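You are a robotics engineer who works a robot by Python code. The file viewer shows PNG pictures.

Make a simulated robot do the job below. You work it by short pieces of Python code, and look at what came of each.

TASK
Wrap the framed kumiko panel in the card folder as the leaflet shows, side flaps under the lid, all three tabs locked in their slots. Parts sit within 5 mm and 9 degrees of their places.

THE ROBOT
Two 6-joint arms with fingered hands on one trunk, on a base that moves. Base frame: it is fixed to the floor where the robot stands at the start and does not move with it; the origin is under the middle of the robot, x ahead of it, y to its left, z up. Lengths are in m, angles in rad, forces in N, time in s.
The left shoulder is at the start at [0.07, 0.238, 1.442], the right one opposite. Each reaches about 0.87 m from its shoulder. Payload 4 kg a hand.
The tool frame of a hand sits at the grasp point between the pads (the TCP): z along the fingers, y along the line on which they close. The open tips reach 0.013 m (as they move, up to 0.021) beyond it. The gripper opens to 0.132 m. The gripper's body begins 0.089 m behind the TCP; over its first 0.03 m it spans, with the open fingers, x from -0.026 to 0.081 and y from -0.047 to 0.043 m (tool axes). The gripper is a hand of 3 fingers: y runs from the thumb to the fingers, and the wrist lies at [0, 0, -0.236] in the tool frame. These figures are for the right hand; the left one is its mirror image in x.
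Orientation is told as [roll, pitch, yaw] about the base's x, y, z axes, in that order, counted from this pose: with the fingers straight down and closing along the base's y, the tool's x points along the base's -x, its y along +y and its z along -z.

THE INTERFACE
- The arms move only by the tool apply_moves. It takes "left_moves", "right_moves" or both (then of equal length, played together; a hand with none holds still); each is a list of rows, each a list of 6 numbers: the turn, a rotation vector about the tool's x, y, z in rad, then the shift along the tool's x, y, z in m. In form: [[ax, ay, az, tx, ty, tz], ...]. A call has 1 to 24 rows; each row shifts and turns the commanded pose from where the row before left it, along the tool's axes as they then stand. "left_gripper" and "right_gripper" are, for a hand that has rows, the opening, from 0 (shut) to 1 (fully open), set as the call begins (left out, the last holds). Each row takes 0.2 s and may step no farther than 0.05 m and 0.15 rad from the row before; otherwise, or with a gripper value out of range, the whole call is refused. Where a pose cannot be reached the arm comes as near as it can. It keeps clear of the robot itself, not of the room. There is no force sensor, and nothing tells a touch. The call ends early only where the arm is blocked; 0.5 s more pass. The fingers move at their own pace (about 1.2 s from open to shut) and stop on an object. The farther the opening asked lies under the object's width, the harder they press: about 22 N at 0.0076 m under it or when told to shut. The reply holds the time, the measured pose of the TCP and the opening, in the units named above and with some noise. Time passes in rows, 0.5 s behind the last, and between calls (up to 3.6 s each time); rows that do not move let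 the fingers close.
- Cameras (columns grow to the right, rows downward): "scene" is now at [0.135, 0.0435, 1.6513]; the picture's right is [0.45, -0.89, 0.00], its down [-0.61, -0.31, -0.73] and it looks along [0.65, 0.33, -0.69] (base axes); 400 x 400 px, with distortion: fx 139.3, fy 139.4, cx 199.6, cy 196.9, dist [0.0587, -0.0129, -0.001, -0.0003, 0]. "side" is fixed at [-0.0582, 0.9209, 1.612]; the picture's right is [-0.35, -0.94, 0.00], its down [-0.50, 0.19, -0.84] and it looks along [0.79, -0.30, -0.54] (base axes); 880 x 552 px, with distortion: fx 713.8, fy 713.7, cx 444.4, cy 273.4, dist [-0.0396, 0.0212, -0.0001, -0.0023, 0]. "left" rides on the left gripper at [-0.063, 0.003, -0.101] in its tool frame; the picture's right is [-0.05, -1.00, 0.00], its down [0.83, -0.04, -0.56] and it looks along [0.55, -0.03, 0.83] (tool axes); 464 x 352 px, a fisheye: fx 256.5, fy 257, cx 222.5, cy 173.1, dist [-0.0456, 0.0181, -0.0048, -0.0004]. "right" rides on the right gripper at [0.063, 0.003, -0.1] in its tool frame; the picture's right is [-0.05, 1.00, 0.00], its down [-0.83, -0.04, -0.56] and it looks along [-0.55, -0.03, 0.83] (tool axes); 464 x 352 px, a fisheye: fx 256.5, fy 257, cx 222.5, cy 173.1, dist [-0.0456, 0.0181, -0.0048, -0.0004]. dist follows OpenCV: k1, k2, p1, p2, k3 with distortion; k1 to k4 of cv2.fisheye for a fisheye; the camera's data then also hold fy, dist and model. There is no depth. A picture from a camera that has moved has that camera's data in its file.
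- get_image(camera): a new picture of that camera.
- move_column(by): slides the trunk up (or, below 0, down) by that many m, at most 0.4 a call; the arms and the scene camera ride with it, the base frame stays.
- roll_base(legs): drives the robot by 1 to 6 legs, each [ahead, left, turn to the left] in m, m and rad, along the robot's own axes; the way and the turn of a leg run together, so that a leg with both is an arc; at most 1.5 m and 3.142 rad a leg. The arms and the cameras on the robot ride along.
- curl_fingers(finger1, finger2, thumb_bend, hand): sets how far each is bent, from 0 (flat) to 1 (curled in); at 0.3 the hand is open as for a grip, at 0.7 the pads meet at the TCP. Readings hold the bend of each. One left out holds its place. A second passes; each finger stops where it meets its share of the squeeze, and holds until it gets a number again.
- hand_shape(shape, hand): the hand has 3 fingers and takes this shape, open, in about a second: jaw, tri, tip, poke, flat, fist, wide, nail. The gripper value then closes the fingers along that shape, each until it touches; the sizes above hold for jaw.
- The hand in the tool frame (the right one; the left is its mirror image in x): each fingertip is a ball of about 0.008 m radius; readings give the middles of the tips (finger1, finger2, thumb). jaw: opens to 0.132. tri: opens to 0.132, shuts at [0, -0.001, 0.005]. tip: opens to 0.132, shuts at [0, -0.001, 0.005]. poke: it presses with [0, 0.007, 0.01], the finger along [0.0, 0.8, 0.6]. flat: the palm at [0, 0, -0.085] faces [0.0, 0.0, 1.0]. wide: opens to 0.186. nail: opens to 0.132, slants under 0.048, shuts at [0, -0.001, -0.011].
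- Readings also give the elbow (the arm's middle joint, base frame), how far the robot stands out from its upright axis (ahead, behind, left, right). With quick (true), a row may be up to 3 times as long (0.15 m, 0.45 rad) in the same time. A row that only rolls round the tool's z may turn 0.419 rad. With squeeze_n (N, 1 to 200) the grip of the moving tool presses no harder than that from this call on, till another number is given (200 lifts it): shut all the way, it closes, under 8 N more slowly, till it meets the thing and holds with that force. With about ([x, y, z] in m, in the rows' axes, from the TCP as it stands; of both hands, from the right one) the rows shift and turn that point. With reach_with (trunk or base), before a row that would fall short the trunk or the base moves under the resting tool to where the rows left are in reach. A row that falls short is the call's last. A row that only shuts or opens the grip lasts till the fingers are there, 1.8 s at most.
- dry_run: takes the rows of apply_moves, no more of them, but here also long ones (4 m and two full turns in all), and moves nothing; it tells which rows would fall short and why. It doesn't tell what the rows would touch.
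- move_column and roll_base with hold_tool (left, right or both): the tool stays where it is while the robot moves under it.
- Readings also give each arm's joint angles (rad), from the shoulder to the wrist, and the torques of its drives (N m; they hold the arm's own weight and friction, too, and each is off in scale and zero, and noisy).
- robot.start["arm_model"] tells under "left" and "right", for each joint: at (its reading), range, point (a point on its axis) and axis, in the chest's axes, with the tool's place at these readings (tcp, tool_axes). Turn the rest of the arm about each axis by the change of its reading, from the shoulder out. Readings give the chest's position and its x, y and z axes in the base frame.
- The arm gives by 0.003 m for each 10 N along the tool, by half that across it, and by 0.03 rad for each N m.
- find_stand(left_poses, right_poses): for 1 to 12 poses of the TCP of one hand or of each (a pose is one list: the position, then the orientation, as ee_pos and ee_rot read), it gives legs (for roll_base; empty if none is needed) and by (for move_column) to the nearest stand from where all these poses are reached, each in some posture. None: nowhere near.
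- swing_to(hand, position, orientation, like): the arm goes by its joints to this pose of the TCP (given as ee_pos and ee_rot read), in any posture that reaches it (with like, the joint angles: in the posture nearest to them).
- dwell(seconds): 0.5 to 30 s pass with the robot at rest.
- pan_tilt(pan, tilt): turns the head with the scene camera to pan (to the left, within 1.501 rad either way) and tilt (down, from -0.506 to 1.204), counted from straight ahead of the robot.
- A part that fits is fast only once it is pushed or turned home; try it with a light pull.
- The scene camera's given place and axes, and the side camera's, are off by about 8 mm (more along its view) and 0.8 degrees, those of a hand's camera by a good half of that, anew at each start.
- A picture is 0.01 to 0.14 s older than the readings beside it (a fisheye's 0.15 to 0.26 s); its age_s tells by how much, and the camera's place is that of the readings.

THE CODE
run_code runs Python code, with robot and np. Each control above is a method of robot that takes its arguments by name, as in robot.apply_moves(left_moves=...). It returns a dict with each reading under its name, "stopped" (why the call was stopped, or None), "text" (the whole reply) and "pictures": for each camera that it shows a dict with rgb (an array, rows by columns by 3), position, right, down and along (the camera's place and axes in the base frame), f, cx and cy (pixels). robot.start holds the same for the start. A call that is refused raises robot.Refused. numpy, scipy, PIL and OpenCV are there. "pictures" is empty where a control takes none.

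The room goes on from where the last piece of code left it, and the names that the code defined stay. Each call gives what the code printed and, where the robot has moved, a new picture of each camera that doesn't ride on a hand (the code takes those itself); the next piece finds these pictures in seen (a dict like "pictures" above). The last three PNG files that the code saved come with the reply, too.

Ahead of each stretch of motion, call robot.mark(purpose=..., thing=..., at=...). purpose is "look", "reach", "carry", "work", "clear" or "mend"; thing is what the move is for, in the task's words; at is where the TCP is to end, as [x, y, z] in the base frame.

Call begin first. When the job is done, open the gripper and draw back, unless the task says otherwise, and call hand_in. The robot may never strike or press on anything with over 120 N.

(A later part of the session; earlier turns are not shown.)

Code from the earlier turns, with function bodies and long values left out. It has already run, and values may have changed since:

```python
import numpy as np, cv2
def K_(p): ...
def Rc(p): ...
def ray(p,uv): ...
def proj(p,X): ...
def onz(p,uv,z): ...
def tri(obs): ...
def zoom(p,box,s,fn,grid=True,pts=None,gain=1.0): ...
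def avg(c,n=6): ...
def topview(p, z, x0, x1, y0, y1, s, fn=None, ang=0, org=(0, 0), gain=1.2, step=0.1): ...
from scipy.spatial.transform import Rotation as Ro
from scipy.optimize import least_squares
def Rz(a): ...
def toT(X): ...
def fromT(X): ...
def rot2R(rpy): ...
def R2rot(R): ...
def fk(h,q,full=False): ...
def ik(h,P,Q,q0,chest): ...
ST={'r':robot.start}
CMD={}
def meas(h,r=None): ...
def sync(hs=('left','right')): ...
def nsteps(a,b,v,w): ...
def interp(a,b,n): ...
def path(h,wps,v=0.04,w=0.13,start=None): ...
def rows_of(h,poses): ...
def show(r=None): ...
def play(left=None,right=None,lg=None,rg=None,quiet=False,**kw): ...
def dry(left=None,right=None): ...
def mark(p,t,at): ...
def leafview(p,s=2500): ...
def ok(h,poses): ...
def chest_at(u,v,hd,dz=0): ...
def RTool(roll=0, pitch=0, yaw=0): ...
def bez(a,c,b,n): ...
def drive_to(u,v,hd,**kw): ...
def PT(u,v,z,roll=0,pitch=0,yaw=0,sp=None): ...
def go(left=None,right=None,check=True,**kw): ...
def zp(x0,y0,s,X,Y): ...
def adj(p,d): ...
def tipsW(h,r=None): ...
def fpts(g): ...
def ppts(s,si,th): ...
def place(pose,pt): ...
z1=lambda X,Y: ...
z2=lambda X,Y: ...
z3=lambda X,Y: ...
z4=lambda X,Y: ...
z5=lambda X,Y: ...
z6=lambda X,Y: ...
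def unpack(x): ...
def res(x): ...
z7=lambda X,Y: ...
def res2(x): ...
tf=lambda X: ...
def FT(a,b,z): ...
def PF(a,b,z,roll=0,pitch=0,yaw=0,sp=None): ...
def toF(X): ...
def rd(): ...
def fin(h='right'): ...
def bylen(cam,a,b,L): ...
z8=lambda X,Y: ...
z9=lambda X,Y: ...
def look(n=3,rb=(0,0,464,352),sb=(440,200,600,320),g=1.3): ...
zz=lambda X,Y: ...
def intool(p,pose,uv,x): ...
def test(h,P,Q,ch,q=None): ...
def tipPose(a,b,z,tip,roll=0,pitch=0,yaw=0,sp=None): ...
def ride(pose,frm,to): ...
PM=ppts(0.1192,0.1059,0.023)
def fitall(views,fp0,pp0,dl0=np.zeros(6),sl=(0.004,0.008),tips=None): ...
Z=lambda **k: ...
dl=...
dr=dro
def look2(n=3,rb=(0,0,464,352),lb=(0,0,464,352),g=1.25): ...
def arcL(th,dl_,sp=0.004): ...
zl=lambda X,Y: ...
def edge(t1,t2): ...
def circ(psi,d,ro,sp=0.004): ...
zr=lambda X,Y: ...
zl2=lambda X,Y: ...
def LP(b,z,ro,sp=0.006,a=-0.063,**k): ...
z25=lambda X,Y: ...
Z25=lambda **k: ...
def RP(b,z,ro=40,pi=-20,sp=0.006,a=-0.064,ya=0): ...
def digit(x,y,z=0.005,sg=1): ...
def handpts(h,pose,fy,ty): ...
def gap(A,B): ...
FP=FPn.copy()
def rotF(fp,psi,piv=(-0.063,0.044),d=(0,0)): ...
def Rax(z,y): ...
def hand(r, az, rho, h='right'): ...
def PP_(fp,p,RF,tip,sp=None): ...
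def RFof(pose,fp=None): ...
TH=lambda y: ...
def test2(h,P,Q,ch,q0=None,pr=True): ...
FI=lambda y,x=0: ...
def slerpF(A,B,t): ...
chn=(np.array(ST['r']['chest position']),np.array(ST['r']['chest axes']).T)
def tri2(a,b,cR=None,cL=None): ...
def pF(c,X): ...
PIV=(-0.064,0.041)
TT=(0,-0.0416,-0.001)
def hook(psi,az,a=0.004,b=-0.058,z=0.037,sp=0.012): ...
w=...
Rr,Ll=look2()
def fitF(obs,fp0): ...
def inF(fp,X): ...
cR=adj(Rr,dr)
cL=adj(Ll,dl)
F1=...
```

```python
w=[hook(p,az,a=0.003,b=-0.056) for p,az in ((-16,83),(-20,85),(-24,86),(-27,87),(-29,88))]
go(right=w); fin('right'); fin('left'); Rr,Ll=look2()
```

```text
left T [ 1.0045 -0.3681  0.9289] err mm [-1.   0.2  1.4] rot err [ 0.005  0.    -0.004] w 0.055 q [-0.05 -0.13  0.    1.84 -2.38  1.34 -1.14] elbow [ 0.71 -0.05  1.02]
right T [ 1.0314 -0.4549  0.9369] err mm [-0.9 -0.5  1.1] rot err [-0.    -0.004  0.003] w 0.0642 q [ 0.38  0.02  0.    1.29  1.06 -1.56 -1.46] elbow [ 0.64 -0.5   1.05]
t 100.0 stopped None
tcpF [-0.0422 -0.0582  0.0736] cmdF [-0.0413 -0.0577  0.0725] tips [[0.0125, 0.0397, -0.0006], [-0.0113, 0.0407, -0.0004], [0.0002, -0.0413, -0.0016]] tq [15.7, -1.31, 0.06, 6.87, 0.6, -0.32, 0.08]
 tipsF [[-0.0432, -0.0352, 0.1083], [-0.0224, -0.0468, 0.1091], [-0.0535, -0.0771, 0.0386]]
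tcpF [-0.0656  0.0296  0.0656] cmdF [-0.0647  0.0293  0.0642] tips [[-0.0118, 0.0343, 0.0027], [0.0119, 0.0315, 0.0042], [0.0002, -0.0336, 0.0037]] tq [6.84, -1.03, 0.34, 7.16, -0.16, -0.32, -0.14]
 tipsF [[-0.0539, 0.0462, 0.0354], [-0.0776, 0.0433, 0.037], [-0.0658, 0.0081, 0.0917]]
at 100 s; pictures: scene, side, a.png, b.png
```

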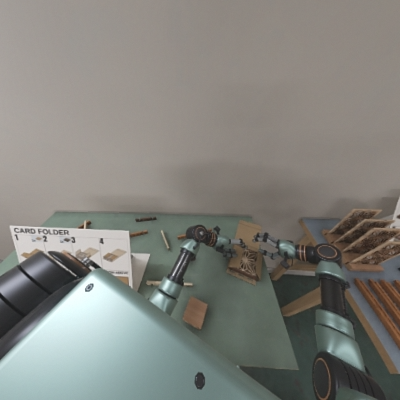

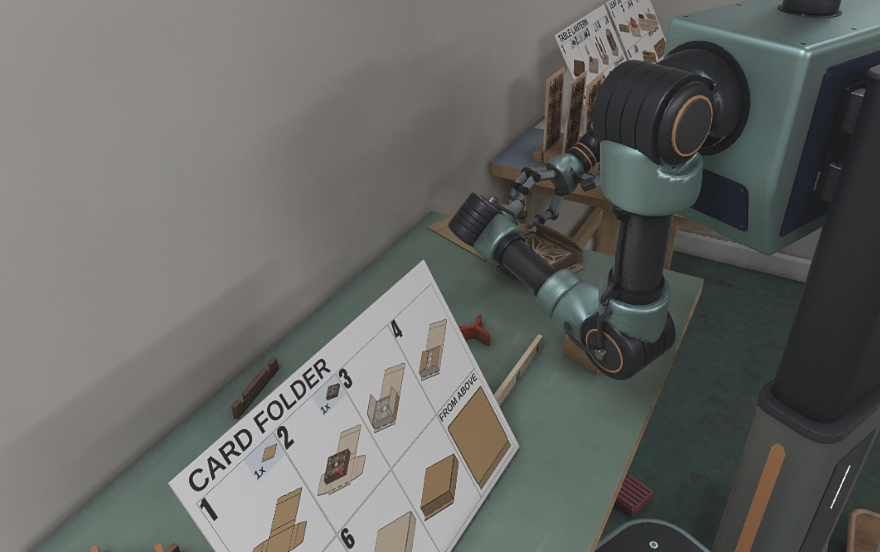

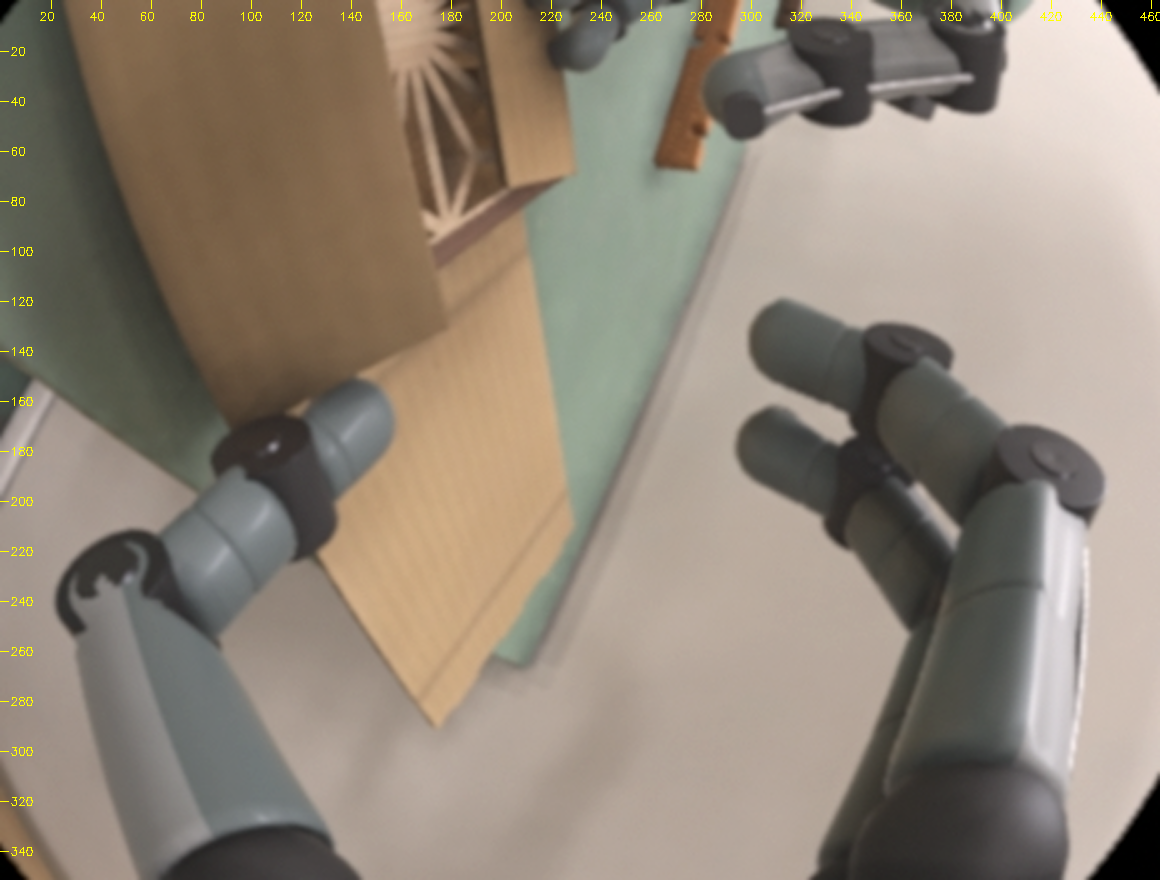

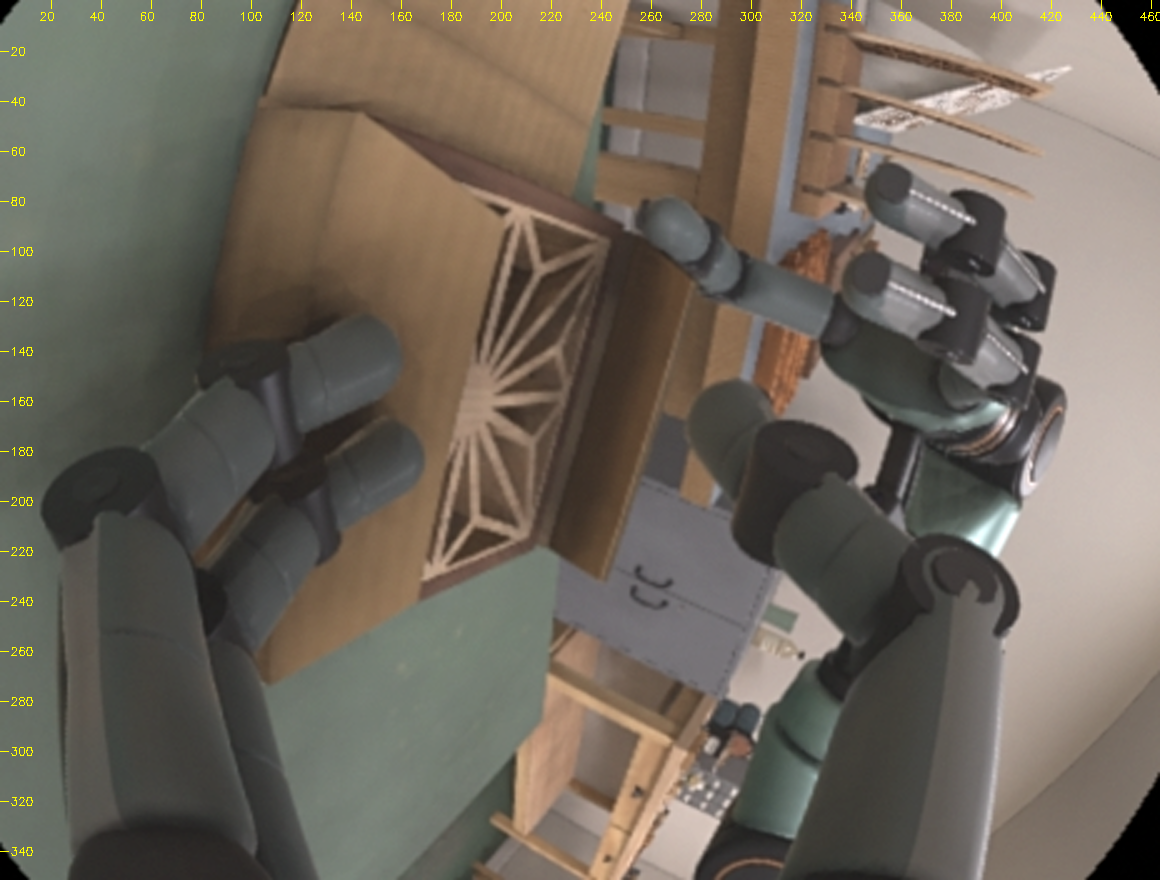

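```python
cR=adj(Rr,dr); cL=adj(Ll,dl)
F2=fitF([(cR,(0.186,-0.0638,0),(437,727)),(cR,(0.186,0.0638,0),(573,527)),(cR,(0.031,0.0638,0),(529,250)),(cL,(0,0.0638,0),(262,99))],F1)
print(inF(F2,tipsW('left')).round(4),inF(F2,tipsW('right')).round(4))
for XY in [(527,668),(495,657),(195,490),(20,362)]: print('table end',inF(F2,onz(cR,z25(*XY),0.8605)).round(4), toT(onz(cR,z25(*XY),0.8605)).round(4))
for XY in [(419,700),(568,490),(437,727),(573,527),(529,250),(441,342)]: print('card',inF(F2,onz(cR,z25(*XY),0.8633)).round(4))
for XY in [(262,99),(275,70),(577,200)]: print('cardL',inF(F2,onz(cL,z25(*XY),0.8633)).round(4))
for XY in [(363,113),(270,686)]: print('left knee',inF(F2,onz(cL,z25(*XY),0.8633+0.027)).round(4))
print('cam L',inF(F2,cL['position']).round(3))
zoom(Rr,(120,180,260,310),8,'a.png',gain=1.25)
```

```text
[ 1.0393 -0.4145  0.8633 -0.3801] turn -24.0 res [-0.3  0.6  1.5  0.3  4.2 -1.7  0.7 -0.1]
[[-0.0455  0.0502  0.0354]
 [-0.066   0.038   0.037 ]
 [-0.0409  0.0105  0.0917]] [[-0.0026 -0.0198  0.1083]
 [ 0.0211 -0.022   0.1091]
 [ 0.005  -0.0622  0.0386]]
table end [[ 0.239   0.0027 -0.0028]] [[ 1.2622 -0.5007  0.8605]]
table end [[ 0.1984 -0.0156 -0.0028]] [[ 1.2177 -0.5026  0.8605]]
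table end [[ 0.0205 -0.0867 -0.0028]] [[ 1.0261 -0.5026  0.8605]]
table end [[-0.0294 -0.1066 -0.0028]] [[ 0.9724 -0.5026  0.8605]]
card [[ 0.1586 -0.0631  0.    ]]
card [[0.1549 0.0604 0.    ]]
card [[ 0.1857 -0.0631  0.    ]]
card [[0.1818 0.0603 0.    ]]
card [[0.0296 0.0566 0.    ]]
card [[0.0362 0.0022 0.    ]]
cardL [[-0.0002  0.0642  0.    ]]
cardL [[0.0065 0.0635 0.    ]]
cardL [[ 0.0087 -0.0676  0.    ]]
left knee [[-0.0018  0.0584  0.027 ]]
left knee [[-0.1236  0.055   0.027 ]]
cam L [-0.024  0.131  0.117]
at 100 s; pictures: a.png
```

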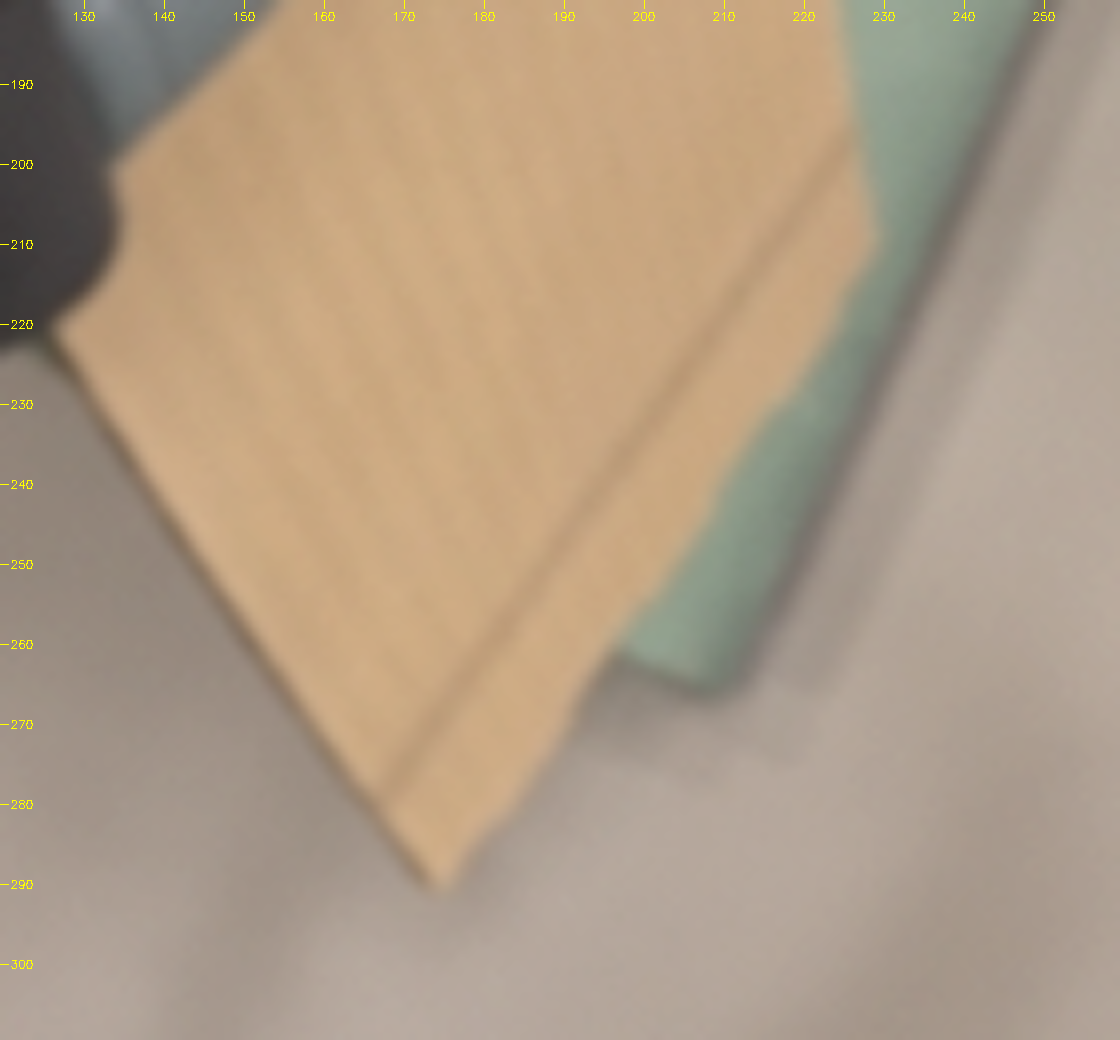

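```python
print({k:np.round(v,4).tolist() for k,v in PM.items()})
Ll=avg('left',6); Rr=avg('right',6); cR=adj(Rr,dr); cL=adj(Ll,dl)
def W(fp,X): return fromT(fp[:3]+Rz(fp[3])@np.array(X,float))
def pts(c,fp,L): return np.array([proj(c,W(fp,X))[0] for X in L])
h=0.0596; pc=(-0.062,-0.0023)
L=[(pc[0]+sa*h,pc[1]+sb*h,0.023) for sa in (1,-1) for sb in (1,-1)]+[(0,0.0638,0),(0,-0.0638,0),(0.031,0.0638,0),(0.031,-0.0638,0),(-0.002,0.065,0.028),(-0.1255,0.065,0.028)]
zoom(Ll,(90,10,300,290),4,'a.png',gain=1.5,pts=pts(cL,F2,L)); zoom(Rr,(130,0,250,150),8,'b.png',gain=1.25,pts=pts(cR,F2,L))
```

```text
{'NR': [-0.0596, -0.0596, 0.0], 'iNR': [-0.053, -0.053, 0.0], 'bNR': [-0.0596, -0.0596, -0.023], 'NL': [-0.0596, 0.0596, 0.0], 'iNL': [-0.053, 0.053, 0.0], 'bNL': [-0.0596, 0.0596, -0.023], 'FL': [0.0596, 0.0596, 0.0], 'iFL': [0.053, 0.053, 0.0], 'bFL': [0.0596, 0.0596, -0.023], 'FR': [0.0596, -0.0596, 0.0], 'iFR': [0.053, -0.053, 0.0], 'bFR': [0.0596, -0.0596, -0.023]}
at 100 s; pictures: a.png, b.png
```

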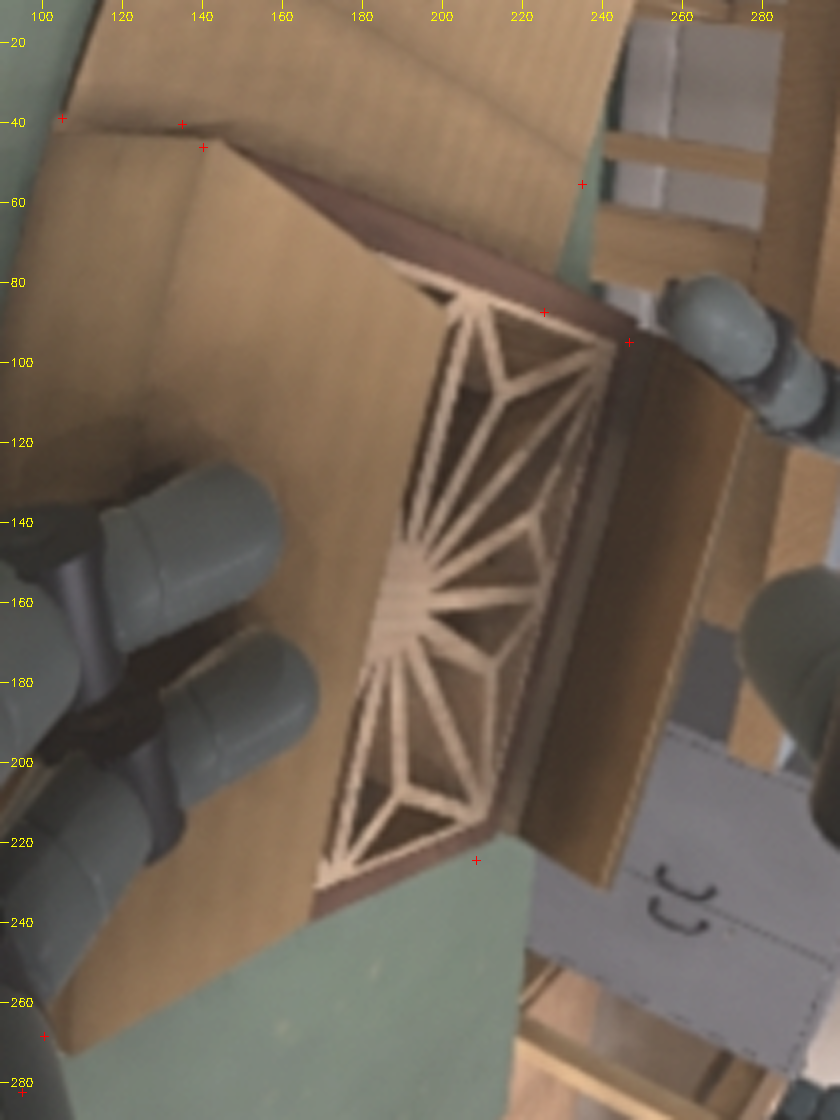

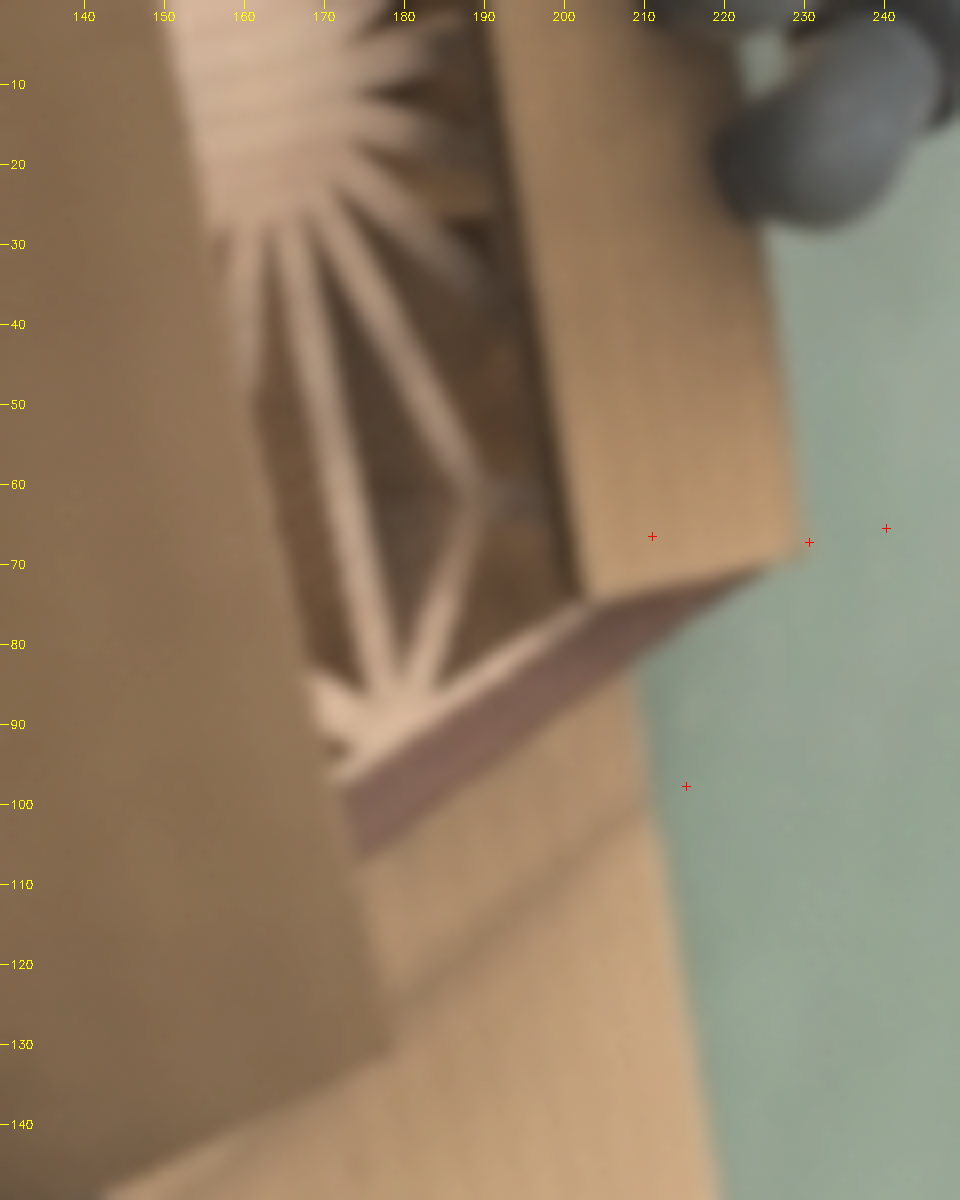

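```python
def joint(obs,fp0,pp0=(-0.062,-0.002,0),extra=[],sr=(0.0012,0.003),sl=(0.003,0.008),pr=True):
    # obs: (cam name, picture, kind 'F'/'P'/'W', point, pixel)
    def f(x):
        fp=np.r_[x[0],x[1],0.8633,x[2]]; d={'right':dr+x[6:12],'left':dl+x[12:18]}; o=[]
        for h,p,k,X,uv in obs:
            c=adj(p,d[h])
            if k=='F': Y=W(fp,X); s=0.8
            elif k=='P': Y=W(fp,np.r_[x[3],x[4],0.023]+Rz(x[5])@np.array(X)); s=0.8
            else: Y=X; s=2.5
            o+=list((proj(c,Y)[0]-uv)/s)
        return np.r_[o,x[6:9]/sr[0],x[9:12]/sr[1],x[12:15]/sl[0],x[15:18]/sl[1],(x[3:6]-pp0)/[0.01,0.01,0.1]]
    s=least_squares(f,np.r_[fp0[0],fp0[1],fp0[3],pp0,np.zeros(12)],x_scale=0.01,loss='soft_l1',f_scale=2); x=s.x
    fp=np.r_[x[0],x[1],0.8633,x[2]]; sd=np.sqrt(np.diag(np.linalg.inv(s.jac.T@s.jac)))
    if pr: print('F',fp.round(4),'turn',np.degrees(fp[3]-FP[3]).round(1),'panel',x[3:5].round(4),np.degrees(x[5]).round(1),'sd',sd[3:6].round(4)); print('res',s.fun[:2*len(obs)].round(1).reshape(-1,2).tolist()); print('dr+',x[6:12].round(4),'dl+',x[12:18].round(4))
    return fp,x[3:6],dr+x[6:12],dl+x[12:18]
obs=[('left',Ll,'F',(-0.002,0.065,0),(102.5,41.5)),('left',Ll,'F',(0.031,-0.0638,0),(235.8,50.8)),
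('left',Ll,'P',PM['FR'],(249.5,90.3)),('left',Ll,'P',PM['iFR'],(242.5,95.8)),('left',Ll,'P',PM['iNR'],(211.3,213.3)),('left',Ll,'P',PM['NR'],(213.8,219)),
('left',Ll,'P',(0,0,0),(187,160)),
('left',Ll,'W',tipsW('right')[2],(267.5,90.8)),
('right',Rr,'F',(0.186,-0.0638,0),(174.3,290.5)),('right',Rr,'F',(0.186,0.0638,0),(229.3,210)),('right',Rr,'F',(0.031,0.0638,0),(210.5,100.5)),
('right',Rr,'F',(0.159,-0.0638,0),(167,280)),('right',Rr,'F',(0.159,0.0638,0),(226,195.5)),
('right',Rr,'P',(0.053,0,0),(180.5,90)),('right',Rr,'P',(0,0,0),(160.5,12)),
('right',Rr,'W',tipsW('left')[0],(230,18))]
F2j,ppj,drj,dlj=joint(obs,F2)
print(inF(F2j,tipsW('left')).round(4))
cLj=adj(Ll,dlj); cRj=adj(Rr,drj)
for uv in [(144,44.5),(107,273)]: print('left knee',inF(F2j,onz(cLj,np.array(uv),0.8633+0.028)).round(4))
print(inF(F2j,tri([(cLj,np.array((144,44.5))),(cRj,np.array((230,69.5)))])[0]).round(4))
print('flap tip',inF(F2j,tri([(cLj,np.array((201,87.5))),(cRj,np.array((203.5,74.5)))])[0]).round(4))
```

```text
F [ 1.0413 -0.4175  0.8633 -0.351 ] turn -22.3 panel [-0.0625 -0.0029] 1.0 sd [0.0007 0.0009 0.0103]
res [[0.4, -0.3], [0.4, 0.2], [-1.5, -1.1], [0.5, -0.2], [-0.1, 0.5], [-0.5, -0.9], [0.5, 2.0], [-0.9, -0.0], [-0.1, -0.3], [-0.5, -0.5], [0.8, -0.6], [-0.3, 0.4], [0.8, 0.0], [-1.3, 2.0], [1.2, -1.0], [0.3, -0.1]]
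dr+ [ 0.0029 -0.0001 -0.0006  0.0009  0.0016  0.0022] dl+ [ 0.0022  0.0003  0.0009  0.0024 -0.0059  0.0006]
[[-0.047   0.0536  0.0354]
 [-0.0678  0.042   0.037 ]
 [-0.0435  0.0138  0.0917]]
left knee [[-0.0028  0.0595  0.028 ]]
left knee [[-0.1236  0.06    0.028 ]]
[-0.0027  0.0585  0.0267]
flap tip [-0.0148  0.0146  0.0316]
at 100 s; pictures: none, as the robot has not moved
```

```python
FP_old=FP.copy(); FP=(F2+F2j)/2
mark('work','side flaps',CMD['left'][0])
r=robot.curl_fingers(thumb_bend=1.0,hand='left'); ST['r']=r; fin('left'); print(r['left_bend']); Rr,Ll=look2()
```

```text
tcpF [-0.0502  0.0319  0.0653] cmdF [-0.0496  0.0321  0.0642] tips [[-0.012, 0.0328, 0.0062], [0.0122, 0.032, 0.0043], [-0.0001, 0.0227, -0.0269]] tq [6.78, -1.04, 0.7, 6.12, 0.01, -0.13, -0.15]
 tipsF [[-0.0442, 0.0484, 0.0345], [-0.0669, 0.0399, 0.0362], [-0.0639, 0.064, 0.0611]]
[0.55, 0.56, 0.98]
at 101 s; pictures: scene, side, a.png, b.png
```

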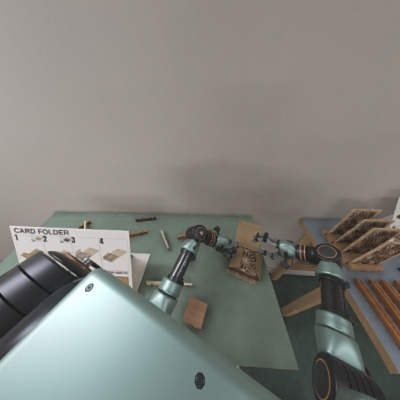

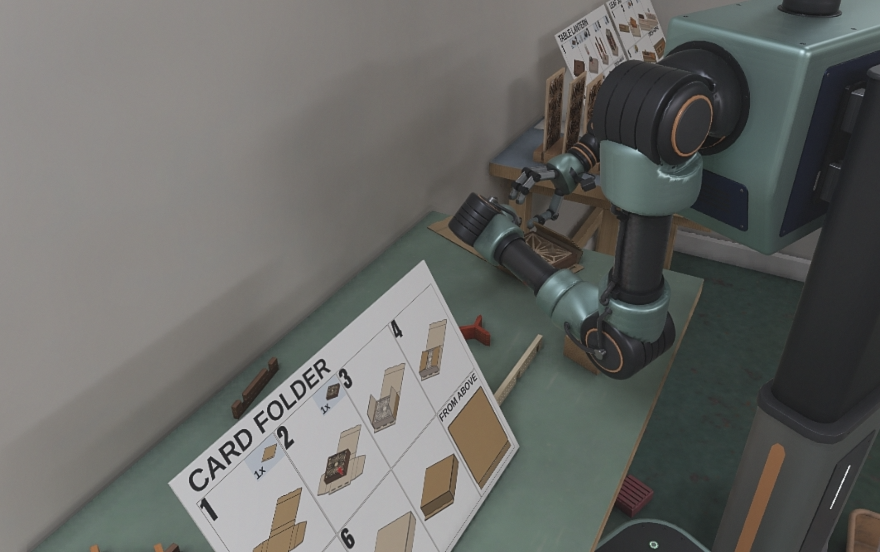

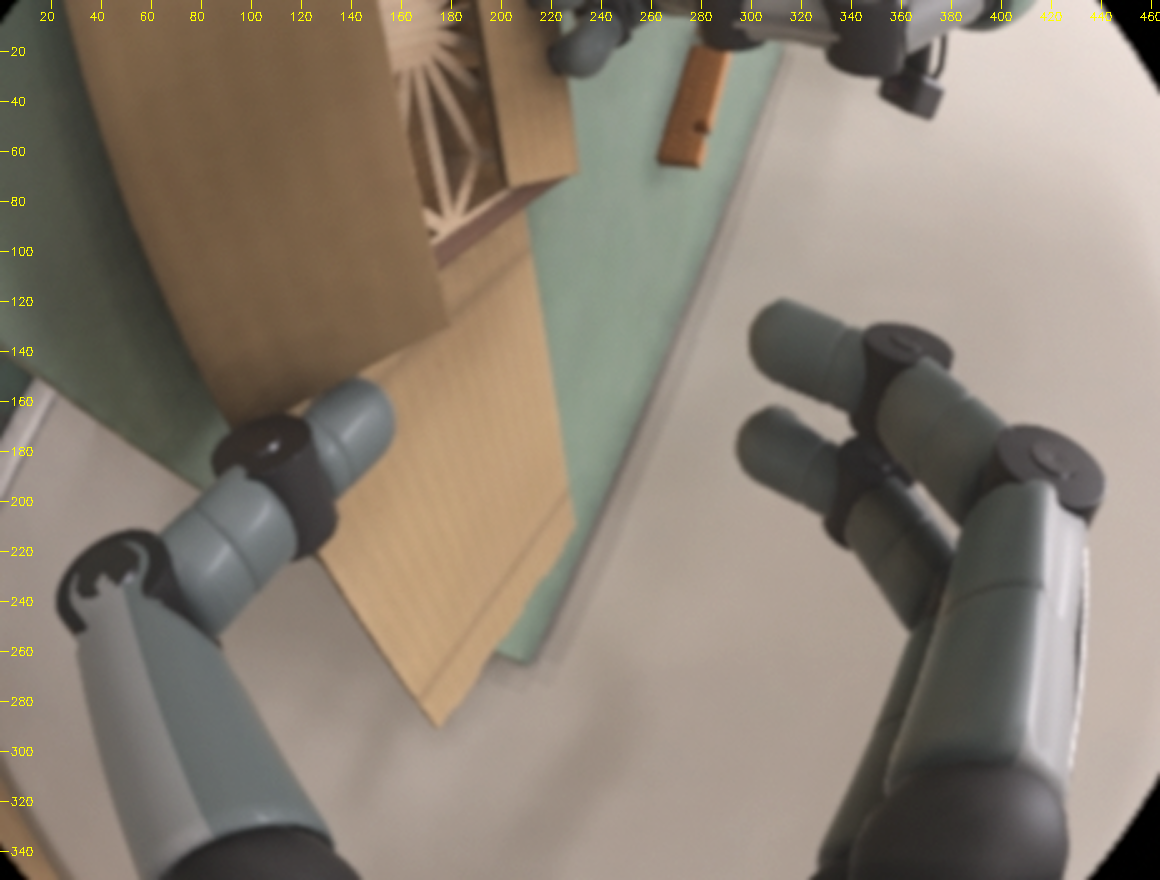

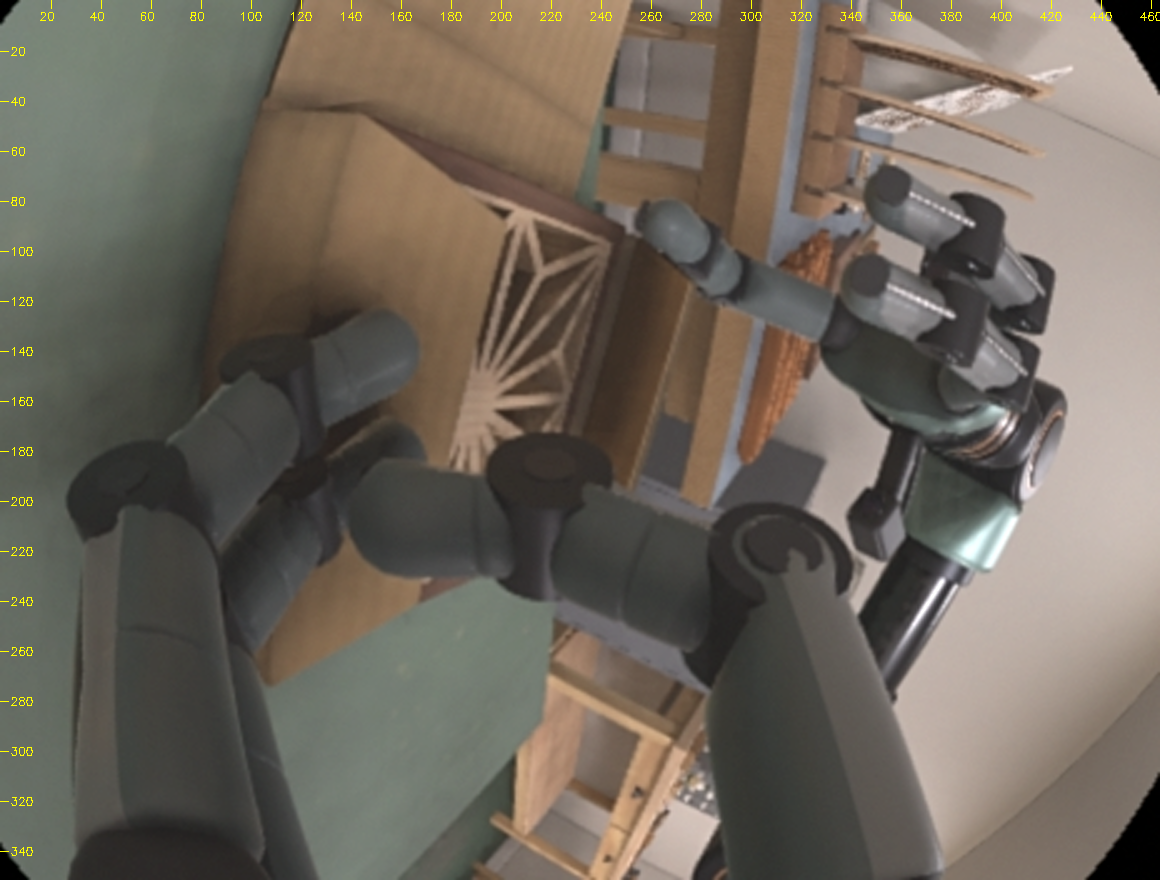

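```python
def knk(h,c,XY,x):
    P,Q=meas(h); o=Q.T@(c['position']-P); d=Q.T@ray(c,z25(*XY))[0]; return (o+d*(x-o[0])/d[0]).round(4)
cL=adj(Ll,dl); cR=adj(Rr,dr)
print('L thumb',knk('left',cL,(550,465),-0.0105),knk('left',cL,(783,543),-0.0105), 'tip',knk('left',cL,(405,515),0))
print('L finger',knk('left',cL,(268,355),-0.0225),knk('left',cL,(125,480),-0.0225),'tip',knk('left',cL,(378,350),-0.012))
print('R thumb',knk('right',cR,(272,448),0.0105),knk('right',cR,(103,575),0.0105),'tip',knk('right',cR,(352,420),0))
print('R finger',knk('right',cR,(905,343),0.0225),knk('right',cR,(1048,458),0.0225),'tip',knk('right',cR,(790,338),0.012))
print(ST['r']['right_fingertips'])
```

```text
L thumb [-0.0105  0.0016 -0.0235] [-0.0105 -0.0291 -0.0387] tip [ 0.      0.0234 -0.0241]
L finger [-0.0225  0.0455 -0.0155] [-0.0225  0.0529 -0.0475] tip [-0.012   0.0341  0.0073]
R thumb [ 0.0105 -0.0471 -0.0267] [ 0.0105 -0.0644 -0.0548] tip [ 0.     -0.0427 -0.0031]
R finger [ 0.0225  0.047  -0.0255] [ 0.0225  0.0534 -0.0545] tip [ 0.012   0.0375 -0.0022]
[[0.0125, 0.0397, -0.0006], [-0.0113, 0.0407, -0.0004], [-0.0004, -0.041, -0.0008]]
at 101 s; pictures: none, as the robot has not moved
```

```python
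def chain(P,rs=(0.011,0.0105,0.008)):
    o=[]; P=np.array(P,float)
    for i in range(3):
        for t in np.linspace(0,1,8):
            r=rs[i] if i<2 else (0.0105 if t<0.2 else 0.008)
            o.append(np.r_[P[i]+(P[i+1]-P[i])*t,r])
    return o
def dig(x,mid,dis,tip,sg=1): return chain([(x,0.036*sg,-0.10),(x,*mid),(x,*dis),(x,*tip)])
def body(sx):
    o=[]
    for z in (-0.115,-0.14,-0.17,-0.2,-0.236):
        for y in (-0.018,0.018): o.append([0,y if z>-0.15 else 0,z,0.03 if z>-0.15 else 0.042])
    return o+[[0.063*sx,0,-0.108,0.022],[0.04*sx,0,-0.125,0.012]]
def HM(f,t,sx): return dict(f=np.array(dig(0.012,*f)+dig(-0.012,*f)),t=np.array(dig(0,*t,sg=-1)),b=np.array(body(sx)))
HR8=HM([(0.058,-0.052),(0.062,-0.022),(0.061,0.003)],[(-0.066,-0.053),(-0.062,-0.023),(-0.062,0.002)],1)
HL=HM([(0.053,-0.0475),(0.0455,-0.0155),(0.0325,0.005)],[(-0.029,-0.039),(0.0016,-0.0235),(0.0227,-0.027)],-1)
def sph(M,p,RF): return np.c_[p+M[:,:3]@RF.T,M[:,3]]
def allS(M,p,RF): return np.vstack([sph(M[k],p,RF) for k in 'ftb'])
def boxd(S,o,ax,lo,hi):
    X=(S[:,:3]-o)@ax; q=np.maximum(np.array(lo)-X,X-np.array(hi))
    return (np.linalg.norm(np.maximum(q,0),axis=1)+np.minimum(q.max(1),0)-S[:,3]).min()
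def lidfr(al,be):
    al,A=np.radians([al,al+be]); o=np.array([0.031*np.cos(al),0,-0.0013+0.031*np.sin(al)])
    return o,np.array([[np.cos(A),0,-np.sin(A)],[0,1,0],[np.sin(A),0,np.cos(A)]])
def lidd(S,al,be,L=0.158): o,ax=lidfr(al,be); return boxd(S,o,ax,(0,-0.0638,-0.0013),(L,0.0638,0.0013))
def tabd(S):
    X=np.c_[FP[:3]+S[:,:3]@Rz(FP[3]).T,S[:,3]]; return boxd(X,np.zeros(3),np.eye(3),(0.649,-0.5035,0.6),(1.27,1,0.8605))
def flapd(S,root=59,mid=71):
    r,A=np.radians([root,root+mid]); k=np.array([0,-0.0638-0.027*np.cos(r),0.027*np.sin(r)])
    ax=lambda A:np.array([[1,0,0],[0,-np.cos(A),np.sin(A)],[0,np.sin(A),np.cos(A)]]).T
    return min(boxd(S,np.array([0,-0.0638,0]),ax(r),(-0.1255,0,-0.0013),(-0.002,0.027,0.0013)),boxd(S,k,ax(A),(-0.1255,0,-0.0013),(-0.002,0.045,0.0013)))
def ab(A): 
    al=min(90,max(0.57*A,A-26)); return al,A-al
def poseF(p,RF,sp=None): return PP_(FP,p,RF,(0,0,0),sp)
# left: rolled about the front finger
RL0=RFof(CMD['left']); pL0=toF(CMD['left'][0]); LF2=np.array([0.012,0.0325,0.005]); tipL=pL0+RL0@LF2; print('tipL',tipL)
for ro in (0,-40,-55,-70,40):
    RL=RL0@Rz(np.radians(ro)); p=tipL+[-0.005,-0.002,-0.002]-RL@LF2; S=allS(HL,p,RL)
    A=next(A for A in range(90,181) if lidd(S,*ab(A))<0); print(ro,'theta min',180-A,'lowest',(S[:,2]-S[:,3]).min().round(4),end=' '); test2('left',*poseF(p,RL),chn)
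```

```text
tipL [-0.06594881  0.03975755  0.03422768]
0 theta min 59 lowest 0.022 l [-0.06 -0.12  0.    1.83 -2.37  1.32 -1.15] 0.0 elbT [ 0.7  -0.04  1.02] wrT [ 0.99 -0.17  1.05] wrR [ 0.393  0.202 -0.285]
-40 theta min 67 lowest 0.0112 l [-0.03 -0.06  0.    1.76 -2.3   1.28 -0.47] 0.0 elbT [ 0.72 -0.03  1.02] wrT [ 1.01 -0.16  1.04] wrR [ 0.405  0.218 -0.298]
-55 theta min 44 lowest 0.0077 l [-0.02 -0.04  0.    1.73 -2.28  1.27 -0.22] 0.0 elbT [ 0.72 -0.03  1.02] wrT [ 1.01 -0.16  1.03] wrR [ 0.406  0.224 -0.305]
-70 theta min 25 lowest 0.0053 l [-0.03 -0.02  0.    1.71 -2.26  1.25  0.02] 0.0 elbT [ 0.73 -0.02  1.02] wrT [ 1.01 -0.15  1.03] wrR [ 0.405  0.229 -0.313]
40 theta min 44 lowest 0.0241 l [-0.13 -0.18  0.    1.89 -2.41  1.34 -1.87] 0.0 elbT [ 0.68 -0.05  1.02] wrT [ 0.97 -0.17  1.05] wrR [ 0.372  0.192 -0.285]
at 101 s; pictures: none, as the robot has not moved
```

```python
def HLo(r,az,ro): return hand(r,az,180+ro)
print(RL0.round(2)); print(HLo(57,-66.8,0).round(2))
for r_,az,ro in [(60,-70,55),(62,-72,65),(64,-70,65),(66,-68,60),(66,-70,75)]:
    RL=HLo(r_,az,ro); p=tipL+[-0.006,-0.001,-0.002]-RL@LF2; S=allS(HL,p,RL)
    A=next(A for A in range(90,181) if lidd(S,*ab(A))<0); print(r_,az,ro,'theta min',180-A,'lowest',(S[:,2]-S[:,3]).min().round(4),end=' '); test2('left',*poseF(p,RL),chn)
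FT8=np.array([0,0.061,0.003])
def liftpose(A,d,bc,r_,az,rho,M=HR8,gap_=0.0):
    al,be=ab(A); o,ax=lidfr(al,be); RF=hand(r_,az,rho); n=ax[:,2]
    p=o+ax[:,0]*d+[0,bc,0]-n*0.04-RF@FT8
    for i in range(80):
        g=lidd(sph(M['f'],p,RF),al,be)-gap_
        if g<2e-4: break
        p=p+n*min(g,0.002)
    return p,RF
plan=[(0,0.133,-0.057,74,48,180),(8,0.130,-0.053,73,52,171),(18,0.122,-0.047,72,58,160),(30,0.112,-0.043,70,65,146),(45,0.10,-0.042,68,73,128),(60,0.088,-0.044,65,80,110),(75,0.078,-0.048,63,86,92),(88,0.072,-0.052,61,90,72),(97,0.068,-0.053,60,90,56)]
RLn=HLo(64,-70,65); pLn=tipL+[-0.006,-0.001,-0.002]-RLn@LF2; SL=allS(HL,pLn,RLn)
for k in plan:
    p,RF=liftpose(*k); S=allS(HR8,p,RF); T_=sph(HR8['t'],p,RF)
    print(k[0],'f',(p+RF@(FT8+[0.012,0,0])).round(3),(p+RF@(FT8-[0.012,0,0])).round(3),'th',T_[-1,:3].round(3),'table %.3f flap %.3f lid-thumb %.3f lid-body %.3f left %.3f'%(tabd(S),flapd(S),lidd(T_,*ab(k[0]),L=0.16),lidd(sph(HR8['b'],p,RF),*ab(k[0]),L=0.16),gap(S,SL)))
    test2('right',*poseF(p,RF),chn)
```

```text
[[-0.92 -0.22  0.33]
 [-0.4   0.5  -0.77]
 [ 0.   -0.84 -0.54]]
[[-0.92 -0.21  0.33]
 [-0.39  0.5  -0.77]
 [ 0.   -0.84 -0.54]]
60 -70 55 theta min 37 lowest 0.0242 l [-0.14 -0.12  0.    1.86 -2.29  1.33 -2.2 ] 0.0 elbT [ 0.68 -0.03  1.02] wrT [ 0.97 -0.16  1.04] wrR [ 0.369  0.204 -0.299]
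62 -72 65 theta min 39 lowest 0.0242 l [-0.14 -0.09  0.    1.84 -2.21  1.32 -2.42] 0.0 elbT [ 0.68 -0.02  1.02] wrT [ 0.97 -0.15  1.03] wrR [ 0.368  0.212 -0.309]
64 -70 65 theta min 38 lowest 0.0242 l [-0.17 -0.09  0.    1.84 -2.17  1.27 -2.43] 0.0 elbT [ 0.68 -0.02  1.02] wrT [ 0.97 -0.15  1.02] wrR [ 0.36   0.213 -0.316]
66 -68 60 theta min 35 lowest 0.0238 l [-0.19 -0.09  0.    1.84 -2.14  1.22 -2.36] 0.0 elbT [ 0.67 -0.02  1.02] wrT [ 0.96 -0.14  1.02] wrR [ 0.354  0.213 -0.322]
66 -70 75 theta min 38 lowest 0.0242 l [-0.19 -0.07  0.    1.82 -2.11  1.24 -2.65] 0.0 elbT [ 0.67 -0.01  1.02] wrT [ 0.96 -0.14  1.01] wrR [ 0.354  0.217 -0.328]
0 f [ 0.173 -0.065 -0.019] [ 0.155 -0.049 -0.019] th [ 0.186 -0.033  0.1  ] table 0.006 flap 0.085 lid-thumb 0.092 lid-body 0.058 left 0.189
r [ 0.68 -0.04  0.    0.53 -1.65  0.82 -1.81] 0.0 elbT [ 0.72 -0.52  1.11] wrT [ 0.98 -0.62  0.97] wrR [ 0.575 -0.214 -0.37 ]
8 f [ 0.172 -0.06   0.   ] [ 0.153 -0.046 -0.003] th [ 0.169 -0.014  0.115] table 0.002 flap 0.090 lid-thumb 0.084 lid-body 0.059 left 0.186
r [ 0.64 -0.05  0.    0.66  1.36 -0.89  1.31] 0.0 elbT [ 0.71 -0.51  1.1 ] wrT [ 0.99 -0.62  0.99] wrR [ 0.578 -0.212 -0.35 ]
18 f [ 0.165 -0.052  0.022] [ 0.144 -0.042  0.014] th [0.137 0.005 0.128] table 0.009 flap 0.090 lid-thumb 0.076 lid-body 0.058 left 0.176
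r [ 0.6  -0.05  0.    0.79  1.27 -1.02  1.21] 0.0 elbT [ 0.71 -0.51  1.09] wrT [ 0.99 -0.62  1.01] wrR [ 0.579 -0.212 -0.329]
30 f [ 0.15  -0.045  0.047] [ 0.13  -0.041  0.034] th [0.092 0.017 0.137] table 0.029 flap 0.089 lid-thumb 0.071 lid-body 0.060 left 0.153
r [ 0.56 -0.05  0.    0.94  1.18 -1.17  1.05] 0.0 elbT [ 0.69 -0.5   1.08] wrT [ 0.98 -0.63  1.03] wrR [ 0.575 -0.215 -0.306]
45 f [ 0.125 -0.041  0.074] [ 0.109 -0.043  0.056] th [0.032 0.013 0.135] table 0.051 flap 0.088 lid-thumb 0.075 lid-body 0.061 left 0.107
r [ 0.5  -0.03  0.    1.09  1.14 -1.35  0.78] 0.0 elbT [ 0.68 -0.5   1.07] wrT [ 0.97 -0.63  1.05] wrR [ 0.564 -0.226 -0.287]
60 f [ 0.094 -0.04   0.091] [ 0.084 -0.048  0.071] th [-0.022 -0.007  0.12 ] table 0.066 flap 0.063 lid-thumb 0.083 lid-body 0.062 left 0.071
r [ 0.46 -0.    0.    1.21  1.12 -1.51  0.48] 0.0 elbT [ 0.66 -0.51  1.07] wrT [ 0.95 -0.64  1.06] wrR [ 0.552 -0.239 -0.275]
75 f [ 0.058 -0.043  0.104] [ 0.057 -0.053  0.082] th [-0.065 -0.038  0.097] table 0.077 flap 0.032 lid-thumb 0.093 lid-body 0.064 left 0.069
r [ 0.41  0.04  0.    1.28  1.14 -1.63  0.14] 0.0 elbT [ 0.65 -0.51  1.06] wrT [ 0.93 -0.65  1.07] wrR [ 0.538 -0.257 -0.272]
88 f [ 0.029 -0.046  0.107] [ 0.036 -0.058  0.088] th [-0.085 -0.071  0.065] table 0.060 flap 0.013 lid-thumb 0.091 lid-body 0.069 left 0.092
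r [ 0.39  0.07  0.    1.29  1.14 -1.7  -0.26] 0.0 elbT [ 0.64 -0.52  1.06] wrT [ 0.92 -0.66  1.06] wrR [ 0.532 -0.272 -0.279]
97 f [ 0.01  -0.048  0.106] [ 0.023 -0.058  0.089] th [-0.085 -0.088  0.038] table 0.033 flap 0.009 lid-thumb 0.087 lid-body 0.074 left 0.104
r [ 0.36  0.09  0.    1.3   1.14 -1.69 -0.56] 0.0 elbT [ 0.63 -0.52  1.05] wrT [ 0.91 -0.66  1.05] wrR [ 0.524 -0.279 -0.288]
at 101 s; pictures: none, as the robot has not moved
```

```python
HR4=HM([(0.0535,-0.0545),(0.047,-0.0255),(0.040,-0.0005)],[(-0.064,-0.055),(-0.047,-0.0267),(-0.0415,-0.001)],1)
FT4=np.array([0,0.040,-0.0005]); FFr=FT4-[0.012,0,0]
RU=hand(70,48,180); pU=np.array([0.152,-0.085,-0.016])-RU@FFr
p0=toF(CMD['right'][0]); Rr0=RFof(CMD['right']); print(p0,Rr0.round(2))
az0=np.degrees(np.arctan2(Rr0[1,2],Rr0[0,2])); print(az0)
from scipy.interpolate import PchipInterpolator
ks=[0,2,6,12,18,23]
Pk=np.array([p0,p0+[0.014,-0.008,0.004],[0.065,-0.085,0.082],[0.115,-0.095,0.07],[0.15,-0.088,0.042],pU])
Pi=PchipInterpolator(ks,Pk); rows=[]
for i in range(1,24):
    t=np.interp(i,[0,1,23],[0,0.02,1]); RF=hand(60+10*t,az0+(48-az0)*min(1,t*1.15),180*t); p=Pi(i); rows.append(poseF(p,RF))
    S=allS(HR4,p,RF)
    if i%2 or i<4: print(i,'tab %.3f flap %.3f lid %.3f'%(tabd(S),flapd(S),lidd(S,0,0,L=0.19)),'step',np.linalg.norm(Ro.from_matrix((rows[-2][1] if i>1 else CMD['right'][1]).T@rows[-1][1]).as_rotvec()).round(3))
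print(ok('right',rows))
RLn=HLo(60,-70,55); tipLn=tipL+[-0.006,-0.001,-0.001]
lrows=[CMD['left']]*3+[poseF(tipL+(tipLn-tipL)*t-slerpF(RL0,RLn,t)@LF2,slerpF(RL0,RLn,t)) for t in np.linspace(0,1,13)[1:]]
print(ok('left',lrows))
```

```text
[ 0.00622288 -0.0386987   0.07252666] [[-0.99  0.07  0.12]
 [ 0.14  0.5   0.86]
 [-0.    0.87 -0.5 ]]
82.16462733880596
1 tab 0.034 flap 0.000 lid 0.038 step 0.071
2 tab 0.036 flap 0.002 lid 0.039 step 0.157
3 tab 0.039 flap 0.008 lid 0.041 step 0.157
5 tab 0.047 flap 0.030 lid 0.050 step 0.157
7 tab 0.055 flap 0.044 lid 0.056 step 0.157
9 tab 0.060 flap 0.055 lid 0.060 step 0.156
11 tab 0.065 flap 0.063 lid 0.063 step 0.156
13 tab 0.069 flap 0.071 lid 0.066 step 0.155
15 tab 0.070 flap 0.081 lid 0.056 step 0.155
17 tab 0.068 flap 0.097 lid 0.044 step 0.155
19 tab 0.058 flap 0.105 lid 0.034 step 0.154
21 tab 0.048 flap 0.105 lid 0.025 step 0.141
23 tab 0.038 flap 0.102 lid 0.017 step 0.14
every row is in reach
right fingertips at the last pose, as now bent (base frame): [[1.256, 0.32, 0.848], [1.234, 0.329, 0.848], [1.255, 0.349, 0.924]]
every row is in reach
left fingertips at the last pose, as now bent (base frame): [[0.999, 0.372, 0.913], [0.98, 0.373, 0.898], [0.967, 0.393, 0.926]]
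at 101 s; pictures: scene, side
```

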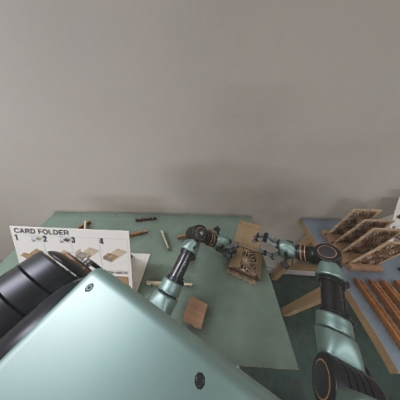

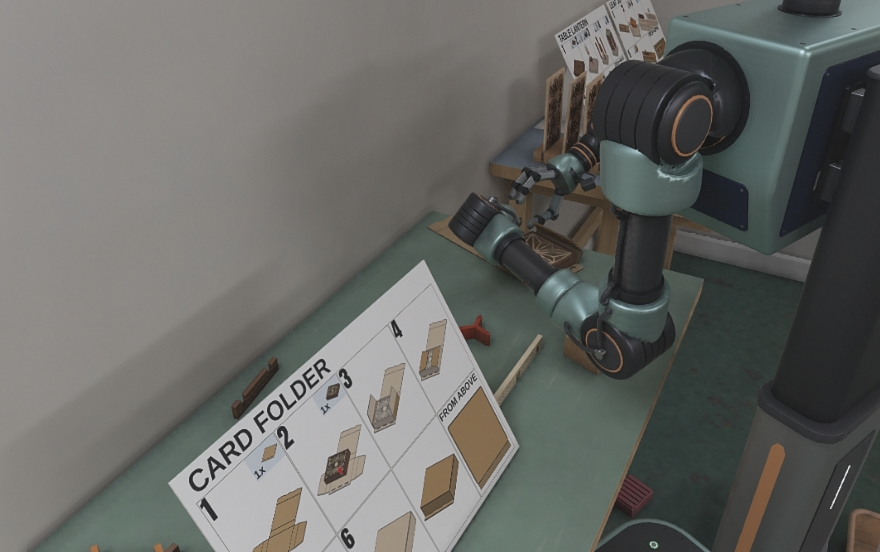

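```python
Pi=PchipInterpolator([0,2,6,12,18,24],Pk); rows=[]
for i in range(1,25):
    t=i/24; RF=hand(60+10*t,az0+(48-az0)*t,180*t); rows.append(poseF(Pi(i),RF))
    if i<4: S=allS(HR4,Pi(i),RF); print(i,round(flapd(S),4))
print(max(np.linalg.norm(r_[:3]) for r_ in np.array(rows_of('right',rows))))
mark('reach','lid',rows[-1][0])
play(left=lrows,right=rows); fin('right'); fin('left'); Rr,Ll=look2()
```

```text
1 -0.0029
2 -0.0001
3 0.0066
0.14503755434661064
left T [ 0.9669 -0.3652  0.9252] err mm [-0.2 -1.5  1.5] rot err [-0.002 -0.004 -0.003] w 0.0284 q [-0.15 -0.14  0.    1.88 -2.3   1.34 -2.2 ] elbow [ 0.68 -0.04  1.02]
right T [ 1.1701 -0.555   0.8855] err mm [ 0.2 -1.   0.8] rot err [-0.002  0.001  0.004] w 0.0639 q [ 0.67  0.02  0.    0.53  1.43 -0.86  1.38] elbow [ 0.71 -0.53  1.11]
t 107.3 stopped None
tcpF [ 0.1709 -0.0834  0.0222] cmdF [ 0.1704 -0.0825  0.0214] tips [[0.0125, 0.0397, -0.0006], [-0.0113, 0.0407, -0.0004], [-0.0004, -0.041, -0.0008]] tq [21.58, 0.0, -0.05, 6.66, 0.67, -0.2, -0.07]
 tipsF [[0.1708, -0.1023, -0.0149], [0.1529, -0.0866, -0.0159], [0.1795, -0.0731, 0.061]]
tcpF [-0.0867  0.0212  0.0619] cmdF [-0.0871  0.0227  0.0604] tips [[-0.0122, 0.0335, 0.0057], [0.0122, 0.032, 0.0043], [0.0005, 0.0283, -0.0362]] tq [5.61, -0.96, 0.25, 6.9, 0.11, -0.17, -0.03]
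 tipsF [[-0.0542, 0.0326, 0.0512], [-0.0721, 0.0375, 0.0353], [-0.0787, 0.0663, 0.0656]]
at 108 s; pictures: scene, side, a.png, b.png
```

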